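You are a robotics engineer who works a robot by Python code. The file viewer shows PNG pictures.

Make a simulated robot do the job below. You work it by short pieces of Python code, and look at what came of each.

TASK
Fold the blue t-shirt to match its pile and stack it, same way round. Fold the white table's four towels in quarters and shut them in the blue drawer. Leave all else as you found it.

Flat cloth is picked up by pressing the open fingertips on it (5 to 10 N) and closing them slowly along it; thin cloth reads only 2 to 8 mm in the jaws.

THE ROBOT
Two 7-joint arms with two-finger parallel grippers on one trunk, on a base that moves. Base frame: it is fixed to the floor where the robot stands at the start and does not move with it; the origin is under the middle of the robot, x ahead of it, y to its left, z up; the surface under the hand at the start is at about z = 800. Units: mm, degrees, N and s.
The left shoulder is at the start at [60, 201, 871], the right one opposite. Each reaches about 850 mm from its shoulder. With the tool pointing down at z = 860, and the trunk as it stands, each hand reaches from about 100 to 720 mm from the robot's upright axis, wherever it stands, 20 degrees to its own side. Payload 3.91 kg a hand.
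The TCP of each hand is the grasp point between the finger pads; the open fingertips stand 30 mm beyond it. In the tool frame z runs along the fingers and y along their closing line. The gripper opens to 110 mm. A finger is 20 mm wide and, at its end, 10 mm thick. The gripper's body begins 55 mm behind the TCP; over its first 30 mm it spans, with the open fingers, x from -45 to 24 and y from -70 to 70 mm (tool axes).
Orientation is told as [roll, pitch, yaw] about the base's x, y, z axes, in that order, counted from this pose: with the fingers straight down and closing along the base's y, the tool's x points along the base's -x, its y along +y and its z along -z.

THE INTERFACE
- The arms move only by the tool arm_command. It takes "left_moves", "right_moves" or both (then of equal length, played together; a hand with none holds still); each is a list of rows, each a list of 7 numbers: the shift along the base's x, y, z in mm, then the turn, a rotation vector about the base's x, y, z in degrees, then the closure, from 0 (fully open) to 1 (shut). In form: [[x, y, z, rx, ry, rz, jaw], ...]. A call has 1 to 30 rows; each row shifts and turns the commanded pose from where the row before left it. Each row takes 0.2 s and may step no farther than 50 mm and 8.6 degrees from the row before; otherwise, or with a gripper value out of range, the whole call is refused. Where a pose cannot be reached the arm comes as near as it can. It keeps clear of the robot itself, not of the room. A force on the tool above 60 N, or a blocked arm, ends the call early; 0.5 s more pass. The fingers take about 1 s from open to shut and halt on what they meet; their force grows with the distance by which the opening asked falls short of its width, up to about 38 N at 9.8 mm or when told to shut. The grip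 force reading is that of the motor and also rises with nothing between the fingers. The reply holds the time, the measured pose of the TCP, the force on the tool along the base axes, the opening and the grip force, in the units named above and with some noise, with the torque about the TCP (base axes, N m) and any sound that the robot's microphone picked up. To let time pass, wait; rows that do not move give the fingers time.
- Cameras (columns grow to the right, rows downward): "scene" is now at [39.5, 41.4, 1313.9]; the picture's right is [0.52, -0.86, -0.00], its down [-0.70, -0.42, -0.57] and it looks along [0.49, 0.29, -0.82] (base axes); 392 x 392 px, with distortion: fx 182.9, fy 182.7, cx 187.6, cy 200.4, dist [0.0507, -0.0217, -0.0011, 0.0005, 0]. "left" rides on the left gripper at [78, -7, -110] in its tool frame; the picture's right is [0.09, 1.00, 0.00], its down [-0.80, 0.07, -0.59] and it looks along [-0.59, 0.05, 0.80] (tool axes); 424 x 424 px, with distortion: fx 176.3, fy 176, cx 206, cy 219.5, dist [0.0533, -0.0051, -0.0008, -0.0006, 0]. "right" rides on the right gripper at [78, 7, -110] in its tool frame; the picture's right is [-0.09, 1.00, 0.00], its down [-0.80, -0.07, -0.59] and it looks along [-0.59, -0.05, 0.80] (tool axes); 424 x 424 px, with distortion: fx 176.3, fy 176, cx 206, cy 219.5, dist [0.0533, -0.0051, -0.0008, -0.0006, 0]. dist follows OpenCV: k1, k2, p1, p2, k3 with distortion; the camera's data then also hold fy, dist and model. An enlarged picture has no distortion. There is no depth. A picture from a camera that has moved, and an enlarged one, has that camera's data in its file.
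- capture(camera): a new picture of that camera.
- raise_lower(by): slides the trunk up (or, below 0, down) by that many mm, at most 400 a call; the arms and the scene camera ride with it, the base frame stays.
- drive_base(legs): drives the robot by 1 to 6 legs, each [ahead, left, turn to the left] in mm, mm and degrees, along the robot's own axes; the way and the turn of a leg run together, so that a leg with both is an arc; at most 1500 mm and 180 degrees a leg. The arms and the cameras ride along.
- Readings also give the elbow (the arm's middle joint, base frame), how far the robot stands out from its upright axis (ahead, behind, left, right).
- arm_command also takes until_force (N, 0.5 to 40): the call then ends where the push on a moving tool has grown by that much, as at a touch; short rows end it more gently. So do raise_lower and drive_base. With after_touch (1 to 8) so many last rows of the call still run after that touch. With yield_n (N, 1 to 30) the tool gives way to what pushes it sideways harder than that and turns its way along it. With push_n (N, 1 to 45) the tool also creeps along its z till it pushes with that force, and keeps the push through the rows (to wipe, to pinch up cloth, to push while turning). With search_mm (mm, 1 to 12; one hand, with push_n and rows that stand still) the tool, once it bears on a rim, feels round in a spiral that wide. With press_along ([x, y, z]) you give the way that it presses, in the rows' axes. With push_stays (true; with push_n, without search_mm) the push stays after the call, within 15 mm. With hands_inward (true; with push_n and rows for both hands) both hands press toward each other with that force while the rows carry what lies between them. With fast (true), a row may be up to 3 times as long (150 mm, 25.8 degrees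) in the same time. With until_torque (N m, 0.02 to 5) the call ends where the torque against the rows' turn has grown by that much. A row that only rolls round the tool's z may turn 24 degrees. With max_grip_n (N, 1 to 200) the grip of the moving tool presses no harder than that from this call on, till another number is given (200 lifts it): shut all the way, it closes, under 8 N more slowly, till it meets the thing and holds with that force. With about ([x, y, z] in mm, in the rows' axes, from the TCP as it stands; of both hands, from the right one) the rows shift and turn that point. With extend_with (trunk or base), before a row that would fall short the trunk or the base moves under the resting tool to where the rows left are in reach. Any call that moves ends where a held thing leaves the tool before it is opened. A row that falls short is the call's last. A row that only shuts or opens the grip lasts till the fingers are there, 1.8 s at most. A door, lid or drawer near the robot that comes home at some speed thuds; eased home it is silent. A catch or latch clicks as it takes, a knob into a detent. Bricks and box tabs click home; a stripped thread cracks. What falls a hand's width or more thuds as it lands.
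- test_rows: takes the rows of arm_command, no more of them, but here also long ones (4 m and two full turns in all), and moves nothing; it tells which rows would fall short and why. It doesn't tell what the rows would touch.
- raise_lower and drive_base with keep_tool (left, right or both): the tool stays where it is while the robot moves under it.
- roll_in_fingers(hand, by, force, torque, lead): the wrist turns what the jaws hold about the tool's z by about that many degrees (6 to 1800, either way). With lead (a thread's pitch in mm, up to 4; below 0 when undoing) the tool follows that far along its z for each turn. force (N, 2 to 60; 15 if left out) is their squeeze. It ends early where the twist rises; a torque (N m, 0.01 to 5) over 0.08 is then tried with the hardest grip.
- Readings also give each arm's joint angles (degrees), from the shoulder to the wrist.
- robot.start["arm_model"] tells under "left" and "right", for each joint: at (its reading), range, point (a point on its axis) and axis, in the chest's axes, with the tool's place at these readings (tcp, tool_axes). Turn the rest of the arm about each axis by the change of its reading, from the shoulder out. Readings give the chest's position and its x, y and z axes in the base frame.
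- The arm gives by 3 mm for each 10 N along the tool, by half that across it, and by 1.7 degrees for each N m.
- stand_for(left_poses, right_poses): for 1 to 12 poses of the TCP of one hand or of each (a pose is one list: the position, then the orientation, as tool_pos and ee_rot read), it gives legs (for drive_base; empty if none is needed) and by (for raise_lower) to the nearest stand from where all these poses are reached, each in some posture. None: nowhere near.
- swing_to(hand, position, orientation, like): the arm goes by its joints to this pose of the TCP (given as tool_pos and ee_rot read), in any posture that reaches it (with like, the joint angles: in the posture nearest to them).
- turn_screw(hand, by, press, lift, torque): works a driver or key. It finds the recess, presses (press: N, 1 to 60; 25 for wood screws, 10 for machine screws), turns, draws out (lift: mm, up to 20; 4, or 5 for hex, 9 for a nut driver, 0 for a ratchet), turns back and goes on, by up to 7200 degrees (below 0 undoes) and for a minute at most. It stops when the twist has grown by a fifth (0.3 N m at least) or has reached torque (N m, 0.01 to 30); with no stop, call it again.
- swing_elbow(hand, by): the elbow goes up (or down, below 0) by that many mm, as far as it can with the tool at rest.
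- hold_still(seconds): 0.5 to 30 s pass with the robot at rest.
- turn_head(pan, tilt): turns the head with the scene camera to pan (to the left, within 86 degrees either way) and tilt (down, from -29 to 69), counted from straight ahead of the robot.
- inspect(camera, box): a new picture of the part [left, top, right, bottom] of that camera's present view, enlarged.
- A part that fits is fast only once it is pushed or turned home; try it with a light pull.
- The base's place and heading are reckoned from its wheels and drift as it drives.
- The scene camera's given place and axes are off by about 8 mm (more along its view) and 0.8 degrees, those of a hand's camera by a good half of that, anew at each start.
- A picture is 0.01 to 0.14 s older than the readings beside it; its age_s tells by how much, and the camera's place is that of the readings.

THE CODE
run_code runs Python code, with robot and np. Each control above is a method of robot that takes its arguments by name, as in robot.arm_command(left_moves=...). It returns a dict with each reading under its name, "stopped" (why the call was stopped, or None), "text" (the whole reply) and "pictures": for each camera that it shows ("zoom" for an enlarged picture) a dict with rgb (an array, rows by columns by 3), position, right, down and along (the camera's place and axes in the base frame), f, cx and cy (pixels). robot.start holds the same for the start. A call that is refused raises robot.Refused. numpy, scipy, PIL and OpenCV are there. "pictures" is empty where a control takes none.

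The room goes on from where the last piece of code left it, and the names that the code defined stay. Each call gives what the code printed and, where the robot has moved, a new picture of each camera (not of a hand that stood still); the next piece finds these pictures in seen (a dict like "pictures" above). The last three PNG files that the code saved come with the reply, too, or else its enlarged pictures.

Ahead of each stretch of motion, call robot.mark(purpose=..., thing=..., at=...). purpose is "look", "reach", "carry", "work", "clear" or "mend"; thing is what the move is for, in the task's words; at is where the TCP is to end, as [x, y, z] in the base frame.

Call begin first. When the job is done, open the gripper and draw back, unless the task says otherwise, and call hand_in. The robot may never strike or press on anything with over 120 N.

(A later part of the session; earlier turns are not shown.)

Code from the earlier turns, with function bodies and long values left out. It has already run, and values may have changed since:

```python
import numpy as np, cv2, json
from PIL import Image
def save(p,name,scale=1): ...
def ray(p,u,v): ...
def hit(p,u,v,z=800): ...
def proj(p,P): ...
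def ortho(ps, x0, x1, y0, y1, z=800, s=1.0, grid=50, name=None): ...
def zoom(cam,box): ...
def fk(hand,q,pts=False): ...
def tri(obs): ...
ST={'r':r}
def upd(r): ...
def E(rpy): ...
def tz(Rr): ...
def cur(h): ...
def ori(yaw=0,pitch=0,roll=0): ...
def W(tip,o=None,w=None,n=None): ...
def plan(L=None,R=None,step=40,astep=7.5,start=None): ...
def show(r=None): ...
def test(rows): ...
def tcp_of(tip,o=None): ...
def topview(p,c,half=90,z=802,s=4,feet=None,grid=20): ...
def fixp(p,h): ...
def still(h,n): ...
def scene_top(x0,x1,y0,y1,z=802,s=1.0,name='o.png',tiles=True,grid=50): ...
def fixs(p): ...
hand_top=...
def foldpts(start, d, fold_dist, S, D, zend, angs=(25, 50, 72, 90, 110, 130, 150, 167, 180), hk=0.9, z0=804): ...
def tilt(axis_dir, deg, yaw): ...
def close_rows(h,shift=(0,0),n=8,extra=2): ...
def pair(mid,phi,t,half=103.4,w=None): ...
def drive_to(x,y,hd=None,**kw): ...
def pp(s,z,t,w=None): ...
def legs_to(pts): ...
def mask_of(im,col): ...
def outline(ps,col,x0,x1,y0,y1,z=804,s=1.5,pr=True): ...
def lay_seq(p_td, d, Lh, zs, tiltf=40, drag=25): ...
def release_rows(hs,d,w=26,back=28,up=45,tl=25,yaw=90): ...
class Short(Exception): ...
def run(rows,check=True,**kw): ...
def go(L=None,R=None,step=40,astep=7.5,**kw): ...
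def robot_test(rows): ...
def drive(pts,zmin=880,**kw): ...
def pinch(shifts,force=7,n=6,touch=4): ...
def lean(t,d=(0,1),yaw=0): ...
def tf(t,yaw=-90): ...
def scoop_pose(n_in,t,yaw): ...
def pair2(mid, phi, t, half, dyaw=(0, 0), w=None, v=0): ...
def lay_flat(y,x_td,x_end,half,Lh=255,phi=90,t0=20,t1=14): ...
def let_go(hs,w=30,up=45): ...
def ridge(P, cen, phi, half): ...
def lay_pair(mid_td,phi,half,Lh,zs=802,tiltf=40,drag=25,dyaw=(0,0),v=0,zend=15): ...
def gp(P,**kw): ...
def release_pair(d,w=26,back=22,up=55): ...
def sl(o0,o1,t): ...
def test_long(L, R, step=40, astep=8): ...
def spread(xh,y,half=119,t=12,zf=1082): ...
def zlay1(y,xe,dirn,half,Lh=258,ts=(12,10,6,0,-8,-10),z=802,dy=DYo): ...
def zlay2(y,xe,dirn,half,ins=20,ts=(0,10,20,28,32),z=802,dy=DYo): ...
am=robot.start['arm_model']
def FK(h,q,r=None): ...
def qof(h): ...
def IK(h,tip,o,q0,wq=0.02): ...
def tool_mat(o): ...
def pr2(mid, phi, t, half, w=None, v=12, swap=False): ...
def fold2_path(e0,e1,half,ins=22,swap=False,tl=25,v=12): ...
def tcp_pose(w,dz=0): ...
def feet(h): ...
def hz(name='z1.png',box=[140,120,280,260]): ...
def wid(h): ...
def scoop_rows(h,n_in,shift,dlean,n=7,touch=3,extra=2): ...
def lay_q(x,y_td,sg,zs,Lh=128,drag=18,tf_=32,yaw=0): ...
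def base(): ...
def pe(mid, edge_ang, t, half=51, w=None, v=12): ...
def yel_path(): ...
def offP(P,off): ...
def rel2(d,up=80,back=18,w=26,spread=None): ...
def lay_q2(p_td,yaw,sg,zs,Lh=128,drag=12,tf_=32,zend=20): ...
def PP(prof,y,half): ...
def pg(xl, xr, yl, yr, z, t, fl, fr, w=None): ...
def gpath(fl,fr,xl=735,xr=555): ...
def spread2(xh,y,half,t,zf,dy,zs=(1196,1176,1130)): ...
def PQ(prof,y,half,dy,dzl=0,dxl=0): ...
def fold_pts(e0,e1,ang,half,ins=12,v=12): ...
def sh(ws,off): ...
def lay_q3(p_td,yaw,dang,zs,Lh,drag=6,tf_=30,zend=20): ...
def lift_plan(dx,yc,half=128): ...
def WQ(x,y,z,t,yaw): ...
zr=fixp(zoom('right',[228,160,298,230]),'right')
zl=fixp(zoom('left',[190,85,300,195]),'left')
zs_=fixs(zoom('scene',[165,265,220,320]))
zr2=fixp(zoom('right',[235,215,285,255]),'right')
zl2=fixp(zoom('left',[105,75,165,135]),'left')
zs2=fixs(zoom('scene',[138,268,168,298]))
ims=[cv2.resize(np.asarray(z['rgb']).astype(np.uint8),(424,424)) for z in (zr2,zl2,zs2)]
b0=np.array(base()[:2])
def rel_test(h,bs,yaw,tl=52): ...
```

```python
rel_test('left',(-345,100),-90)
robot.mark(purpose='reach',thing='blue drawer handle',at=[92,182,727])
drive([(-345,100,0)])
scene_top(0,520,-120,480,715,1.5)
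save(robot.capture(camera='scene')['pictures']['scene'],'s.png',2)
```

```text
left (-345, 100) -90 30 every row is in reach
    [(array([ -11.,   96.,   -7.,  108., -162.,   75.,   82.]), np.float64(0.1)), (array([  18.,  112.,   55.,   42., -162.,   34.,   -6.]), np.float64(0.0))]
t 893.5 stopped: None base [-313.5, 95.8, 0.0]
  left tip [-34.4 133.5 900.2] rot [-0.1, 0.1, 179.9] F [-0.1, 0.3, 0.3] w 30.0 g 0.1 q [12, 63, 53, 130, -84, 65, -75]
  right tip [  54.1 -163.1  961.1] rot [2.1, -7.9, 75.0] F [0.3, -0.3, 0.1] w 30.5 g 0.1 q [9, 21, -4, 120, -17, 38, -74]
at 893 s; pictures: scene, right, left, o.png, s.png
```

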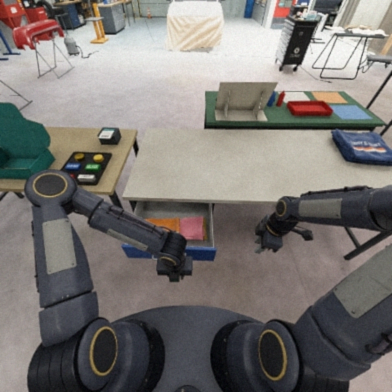

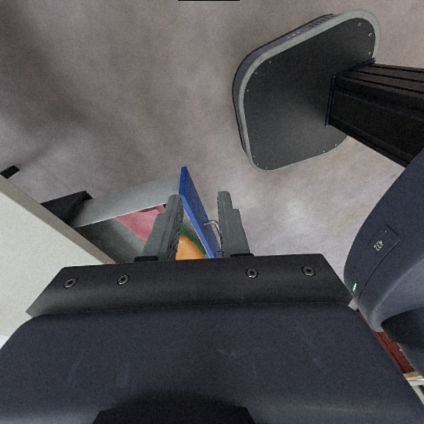

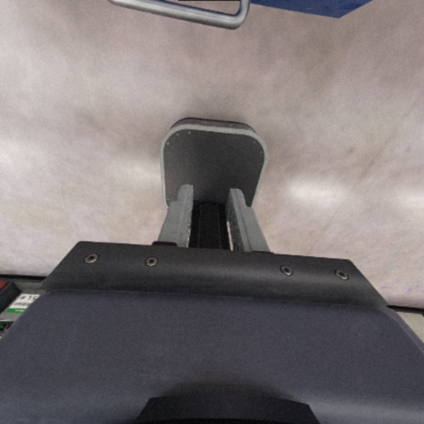

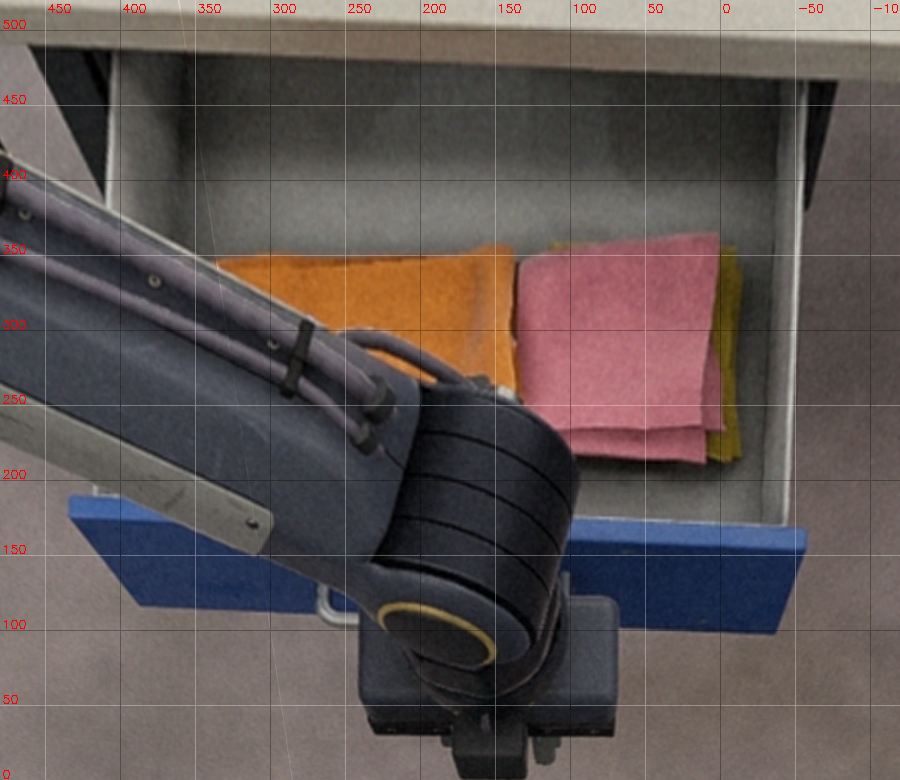

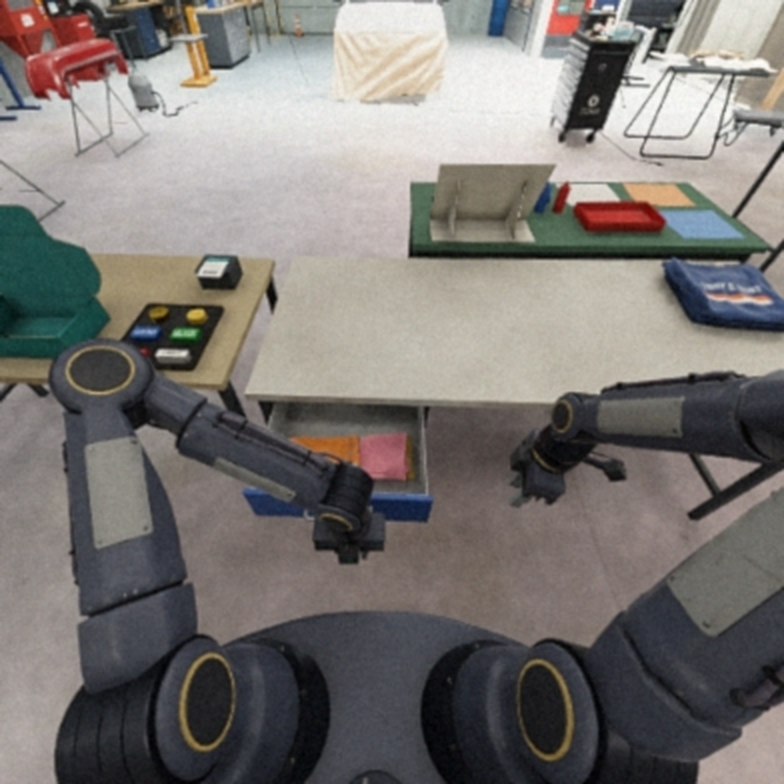

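```python
zl=fixp(zoom('left',[100,0,260,80]),'left');zr=fixp(zoom('right',[180,205,240,265]),'right')
save(zr,'z2.png',2);save(zl,'z1.png',2)
hand_top((100,185),None,half=110,z=714,s=3.6)
print(zl['rgb'].shape, base(), ST['r']['chest position'])
```

```text
(424, 424, 3) [-313.5   95.8    0. ] [-316.0, 91.4, 1148.2]
at 893 s; pictures: z2.png, z1.png, o1.png
```

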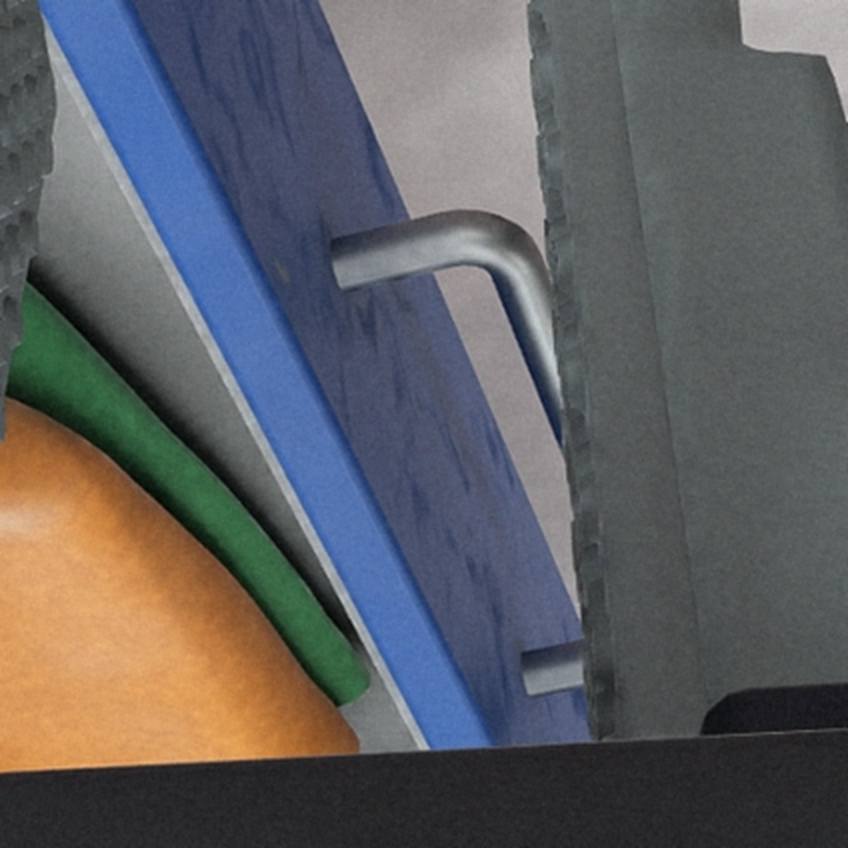

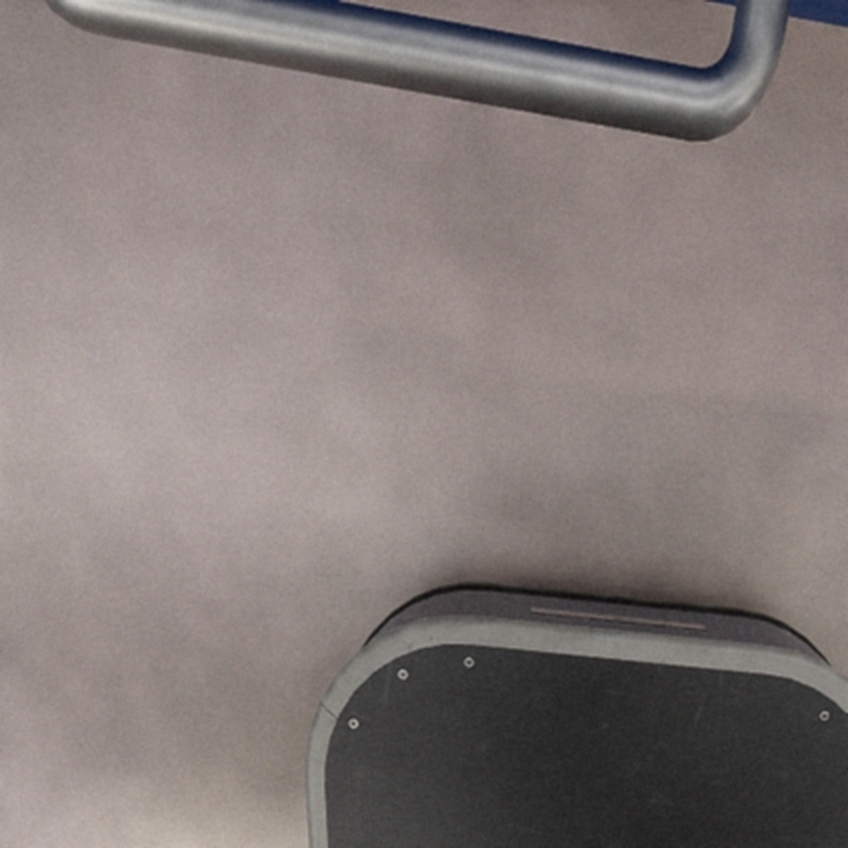

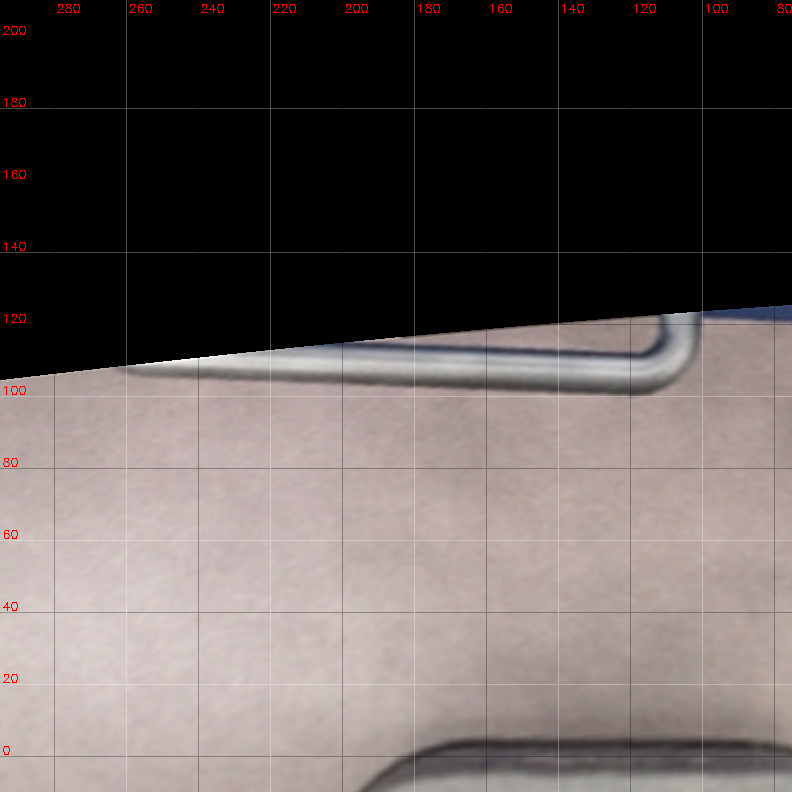

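```python
print(tri([(zr,500/2,245/2),(zl,728/2,98/2)]))
a=np.radians(-2.3);ax=np.array([np.cos(a),np.sin(a),0])
oH=tilt((-ax[0],-ax[1]),50,-92.3);zH=tz(oH)
bar=np.array([109,186,714.]);pH=bar+zH*13
Lw=[W((30,165,850),tilt((-1,0),16,-130),32),W(bar-zH*42+[6,0,8],tilt((-ax[0],-ax[1]),44,-92.3),34)]
L2=[W(pH,oH,34),W(pH+ax*305,oH)]
print(pH,robot_test(plan(Lw+L2[:1],None,40,7.5))[:300]);print(test_long(Lw+L2,None)[:300])
```

```text
(array([105.2, 110.7, 715.4]), [array([-4.3,  1.8]), array([-1. ,  6.2])])
[118.95055508 185.60034442 705.64376107] every row is in reach
every row is in reach
at 893 s; pictures: scene
```

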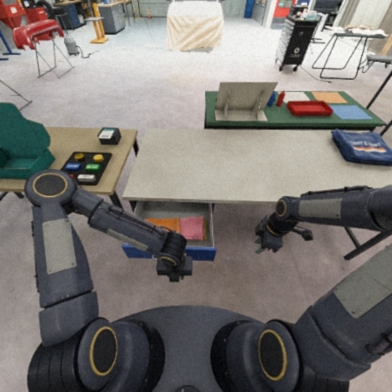

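```python
Lw[1]['w']=32
robot.mark(purpose='reach',thing='blue drawer handle',at=[96,186,725])
rows=plan(Lw,None,40,7.5)
r2=plan([W(pH+[0,0,0.7],oH,32)],None,16,4,start={'left':(Lw[1]['tip'],Lw[1]['o'],1-32/110)})
rows['left']+=r2['left']
r=run(rows);show(r)
save(zoom('left',[130,110,290,270]),'z1.png',2)
```

```text
t 897.6 stopped: None base [-313.6, 95.7, 0.0]
  left tip [119.5 185.9 708. ] rot [49.8, 0.0, -92.4] F [-0.9, 2.7, 1.6] w 33.0 g 0.0 q [-14, 96, -10, 112, -164, 74, 87]
  right tip [  54.4 -163.3  960.5] rot [2.1, -7.9, 75.0] F [0.6, -0.1, 0.0] w 30.5 g 0.1 q [9, 21, -4, 120, -17, 38, -74]
at 898 s; pictures: scene, left, z1.png
```

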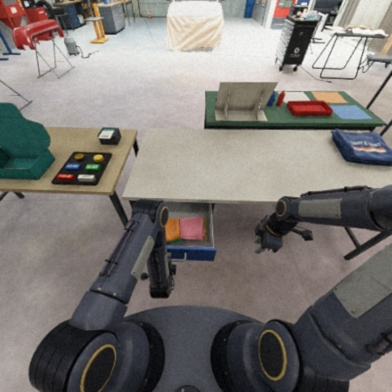

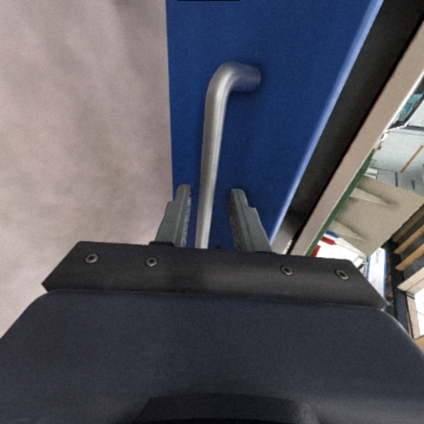

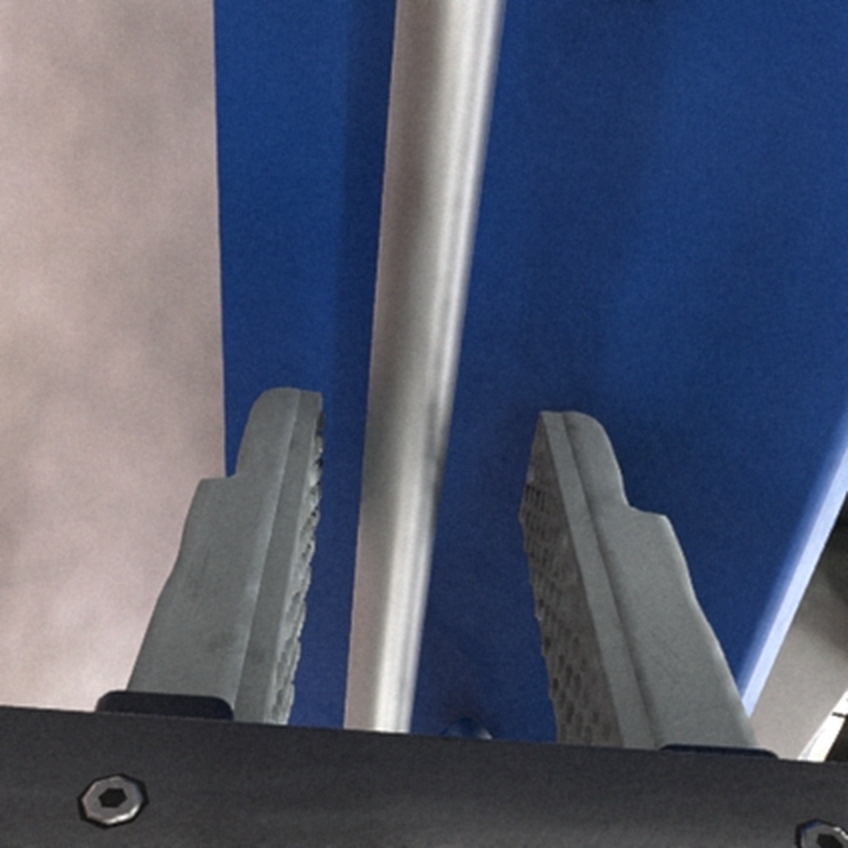

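```python
rows=[[-0.6,0,-0.8,0,0,0,j] for j in (0.78,0.86,0.94)]+[[0,0,0,0,0,0,1.0]]*2
r=run({'left':rows});show(r)
pS=cur('left')[0].copy()
robot.mark(purpose='work',thing='blue drawer',at=[396,174,725])
steps=[6,12,18]+[22]*9+[17,12,7]
r=run({'left':[[float(ax[0]*s),float(ax[1]*s),0,0,0,0,1.0] for s in steps]},yield_n=6);show(r)
print('travel',(cur('left')[0]-pS).round(1))
r=run({'left':[[float(ax[0]*4),float(ax[1]*4),0,0,0,0,1.0]]*14},check=False,until_force=10);show(r)
print('travel',(cur('left')[0]-pS).round(1));print(r['text'][:400])
save(zoom('scene',[110,170,230,290]),'z3.png',2)
```

```text
t 899.0 stopped: None base [-313.6, 95.7, 0.0]
  left tip [116.5 185.5 706.2] rot [49.9, -0.1, -92.3] F [-3.2, 1.8, 1.5] w 11.8 g 38.4 q [-14, 96, -10, 112, -164, 75, 87]
  right tip [  54.3 -163.5  960.9] rot [2.1, -7.9, 75.0] F [0.4, -0.1, -0.2] w 30.5 g 0.0 q [9, 21, -4, 120, -17, 38, -74]
t 902.4 stopped: None base [-313.6, 95.7, 0.0]
  left tip [386.  175.1 706.1] rot [49.5, -0.1, -92.1] F [-3.3, 4.4, 2.5] w 11.8 g 37.8 q [-9, 95, -15, 62, -157, 25, 71]
  right tip [  54.3 -163.3  960.9] rot [2.1, -7.9, 75.0] F [0.4, -0.1, -0.1] w 30.5 g 0.1 q [9, 21, -4, 120, -17, 38, -74]
travel [ 2.695e+02 -1.040e+01 -1.000e-01]
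STOPPED stopped in row 11 (left hand): the force on the tool changed by as much as was asked; the commanded pose now lies on the row's line, as far along as the tool got
t 905.1 stopped: stopped in row 11 (left hand): the force on the tool changed by as much as was asked; the commanded pose now lies on the row's line, as far along as the tool got base [-313.5, 95.7, 0.0]
  left tip [419.6 173.8 706. ] rot [49.5, -0.1, -92.1] F [-5.3, 6.0, 2.3] w 11.8 g 37.9 q [-9, 99, -18, 52, -151, 18, 67]
  right tip [  54.2 -163.2  961. ] rot [2.1, -7.9, 75.0] F [0.5, -0.2, 0.3] w 30.5 g 0.1 q [9, 21, -4, 120, -17, 38, -74]
travel [ 3.031e+02 -1.170e+01 -2.000e-01]
time_s: 905.1
left_tool_pos: [396.8, 174.7, 725.5]
left_ee_rot: [49.5, -0.1, -92.1]
left_contact_force: [-5.3, 6.0, 2.3]
left_ft_torque: [-0.34, 0.12, -0.35]
left_width: 11.8
left_grip_force: 37.9
left_joint angles: [-9.2, 98.6, -17.5, 51.5, -151.2, 18.0, 66.8]
left_elbow: [72.0, 226.0, 1120.0]
right_tool_pos: [54.2, -167.5, 990.7]
right_ee_rot: [2.1, -7.9, 75.0]
right_contact_force: [0.5, -0.2, 0
at 905 s; pictures: scene, left, z3.png
```

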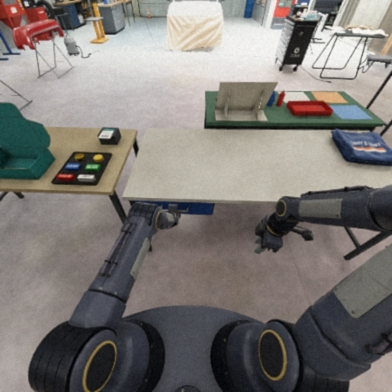

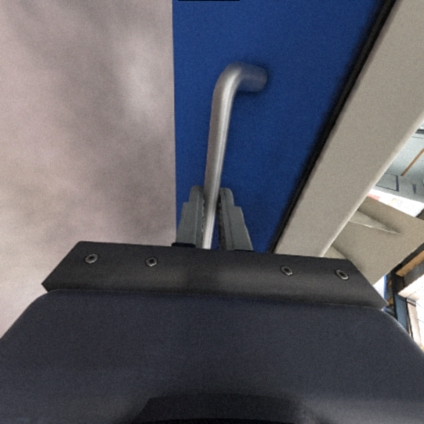

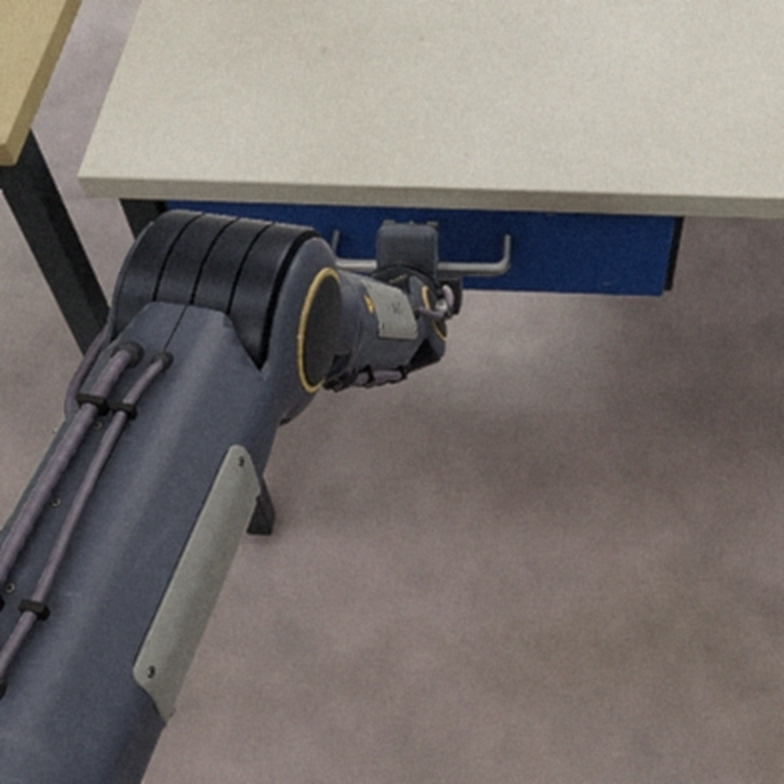

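```python
print(r['text'][400:])
zA=zoom('scene',[165,195,225,225])
p,o=cur('left');z_=tz(o)
robot.mark(purpose='clear',thing='blue drawer',at=[195,250,900])
go([W(p,None,22),W(p,None,32,n=3),W(p-z_*25,None,32,n=2),W(p-z_*80,None,32),W((210,250,875),tilt((-1,0),28,-92),32)],None,step=32,astep=6)
robot.hold_still(seconds=1.5)
zB=zoom('scene',[165,195,225,225])
A=np.asarray(zA['rgb']).astype(np.uint8);B=np.asarray(zB['rgb']).astype(np.uint8)
Image.fromarray(np.hstack([A,B])).resize((1400,700)).save('z3.png')
save(robot.capture(camera='scene')['pictures']['scene'],'s.png',2)
```

```text
.3]
right_ft_torque: [0.04, 0.04, 0.0]
right_width: 30.5
right_grip_force: 0.1
right_joint angles: [8.7, 21.0, -3.7, 120.1, -17.1, 37.5, -73.9]
right_elbow: [-139.0, -235.0, 1439.0]
left joints allow a turn about the tool's z of: [270.0, -190.0]
trunk travel left (down, up): [-593.0, -3.0]
robot x, y, heading: [-313.5, 95.7, 0.0]
stands out: [750.0, 290.0, 290.0, 390.0]
chest position: [-315.6, 91.4, 1148.3]
chest axes: [[1.0, -0.0011, -0.0019], [0.0011, 1.0, 0.0005], [0.0019, -0.0005, 1.0]]
head pan, tilt: [-0.1, 49.9]
heard: click
stopped in row 11 (left hand): the force on the tool changed by as much as was asked; the commanded pose now lies on the row's line, as far along as the tool got
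t 909.4 stopped: None base [-313.6, 95.7, 0.0]
  left tip [210.  248.8 876. ] rot [28.5, 0.8, -91.9] F [-0.4, 1.9, 1.0] w 31.8 g 0.0 q [-18, 51, -19, 112, -140, 11, 51]
  right tip [  54.3 -163.3  963.6] rot [2.1, -7.9, 75.0] F [0.5, 0.2, -0.2] w 30.5 g 0.2 q [9, 21, -4, 120, -17, 38, -74]
at 911 s; pictures: scene, left, z3.png, s.png
```

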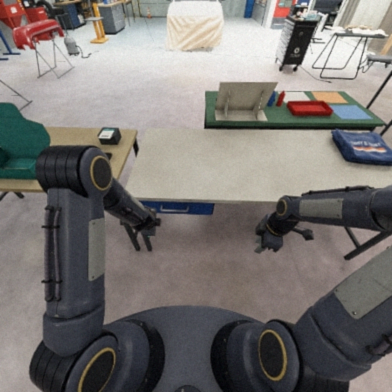

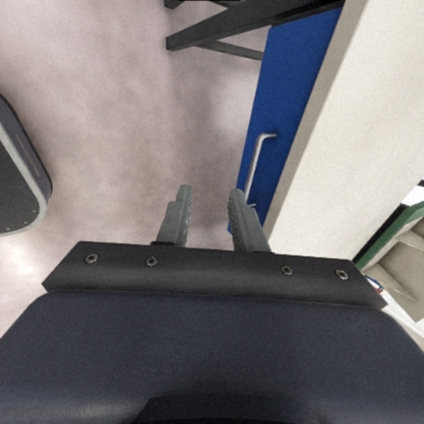

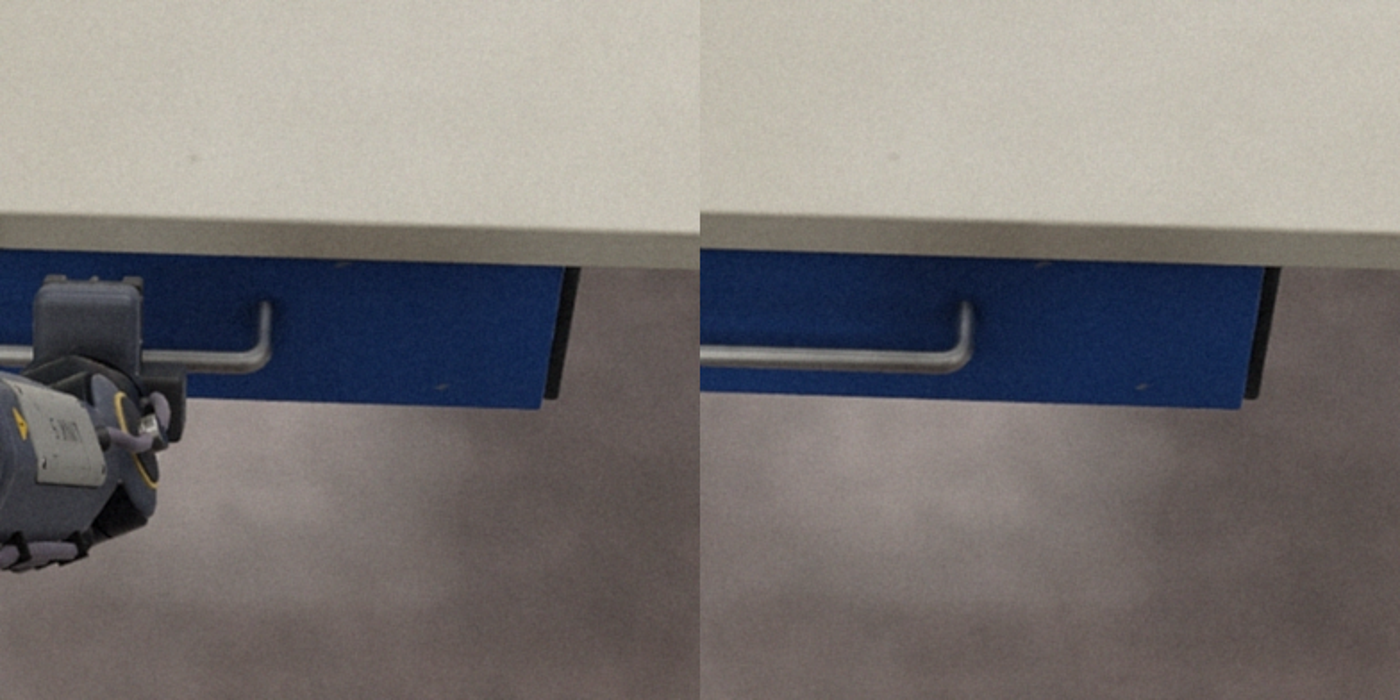

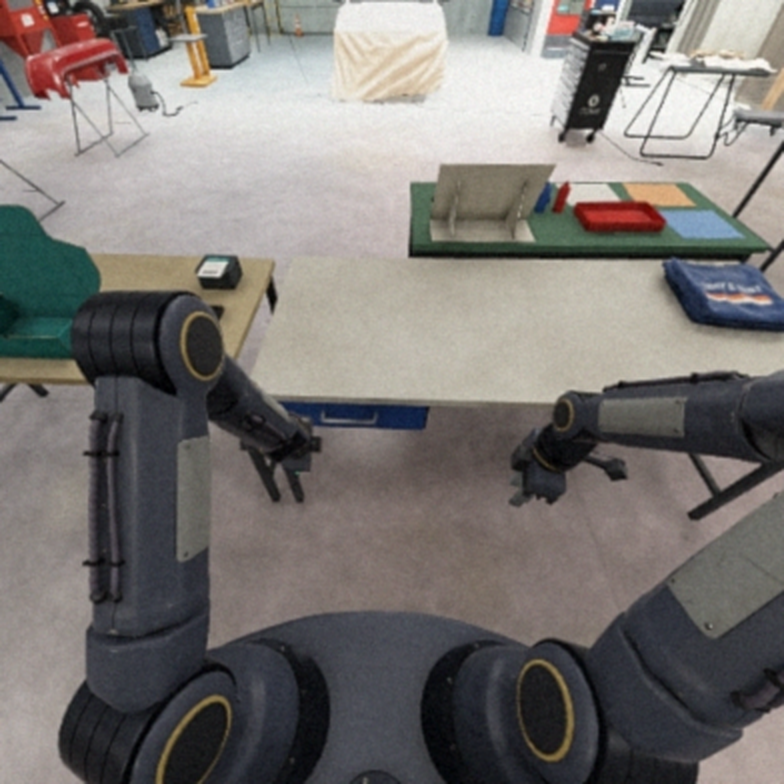

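```python
r=run({h:[[0,0,0,0,0,0,0.0]] for h in ('left','right')});show(r)
save(zoom('scene',[312,105,392,185]),'z1.png',2)
save(zoom('scene',[20,100,160,240]),'z2.png',2)
```

```text
t 912.7 stopped: None base [-313.6, 95.7, 0.0]
  left tip [209.9 248.8 875.4] rot [28.3, 0.9, -91.9] F [-0.6, 2.0, 0.9] w 109.8 g 0.0 q [-19, 52, -19, 112, -140, 11, 51]
  right tip [  54.1 -162.7  968.3] rot [2.3, -7.9, 75.0] F [0.5, -0.2, 0.1] w 109.8 g 0.1 q [8, 20, -3, 120, -17, 39, -74]
at 913 s; pictures: scene, right, left, z1.png, z2.png
```

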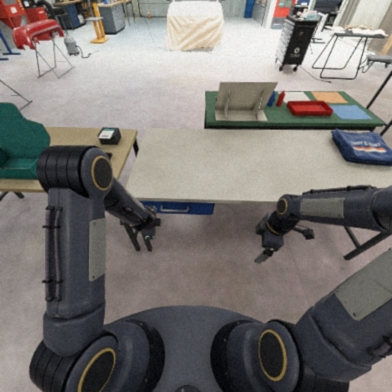

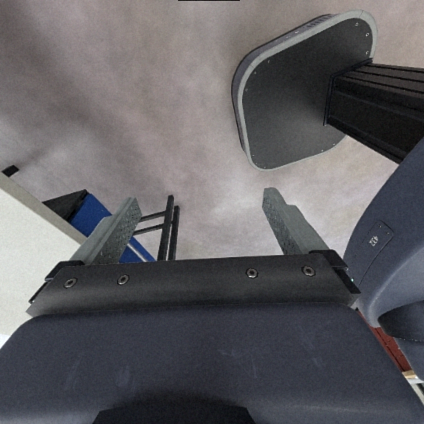

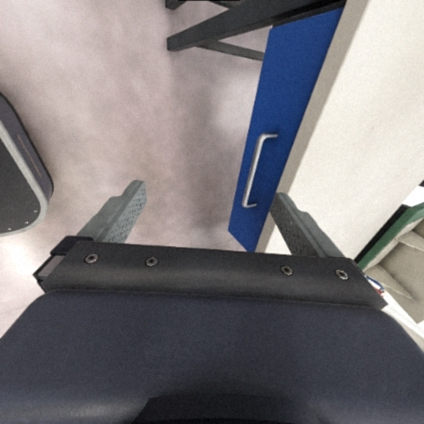

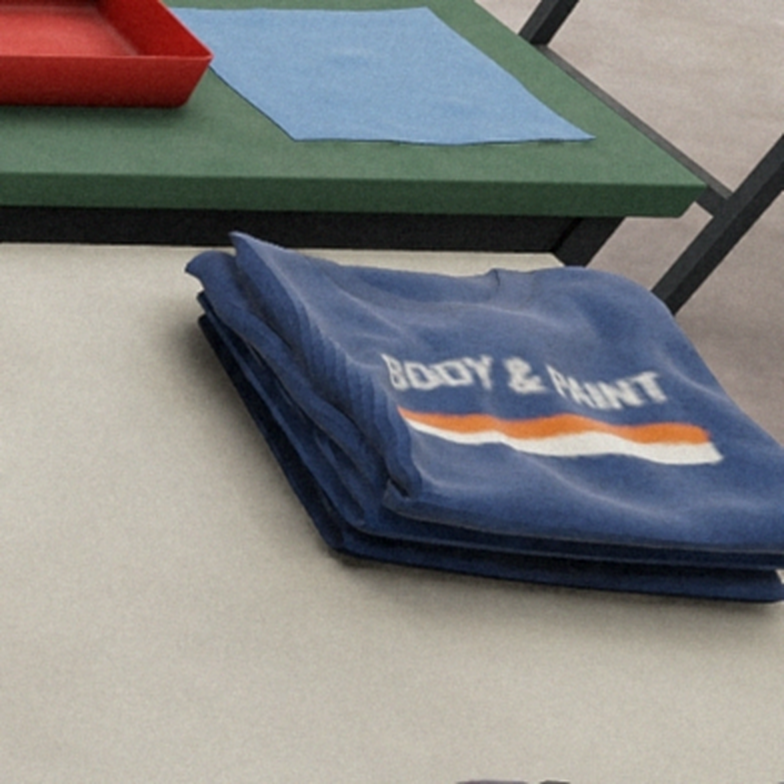

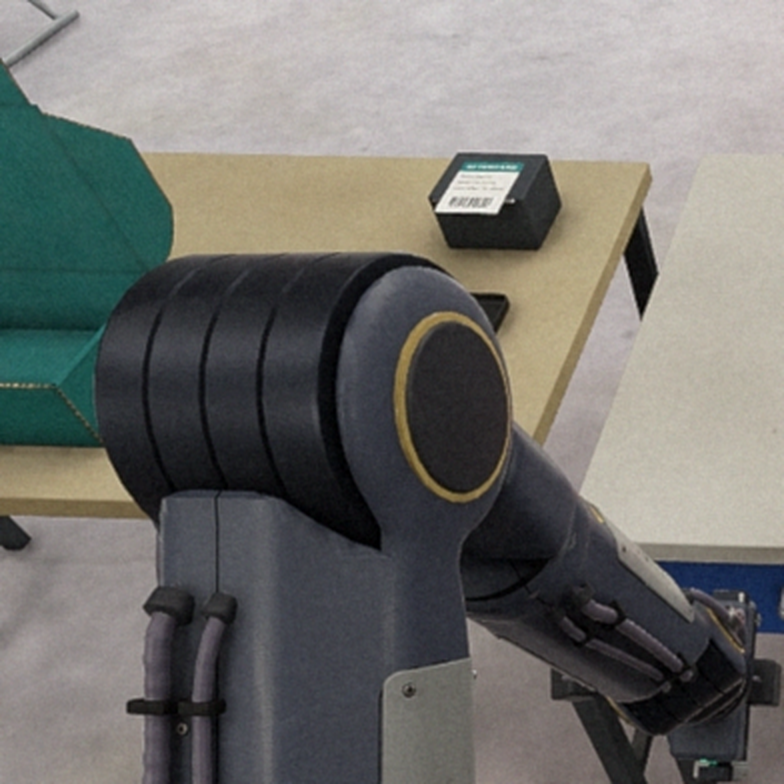

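Request:
hand_in()

```text
Handed in.
```

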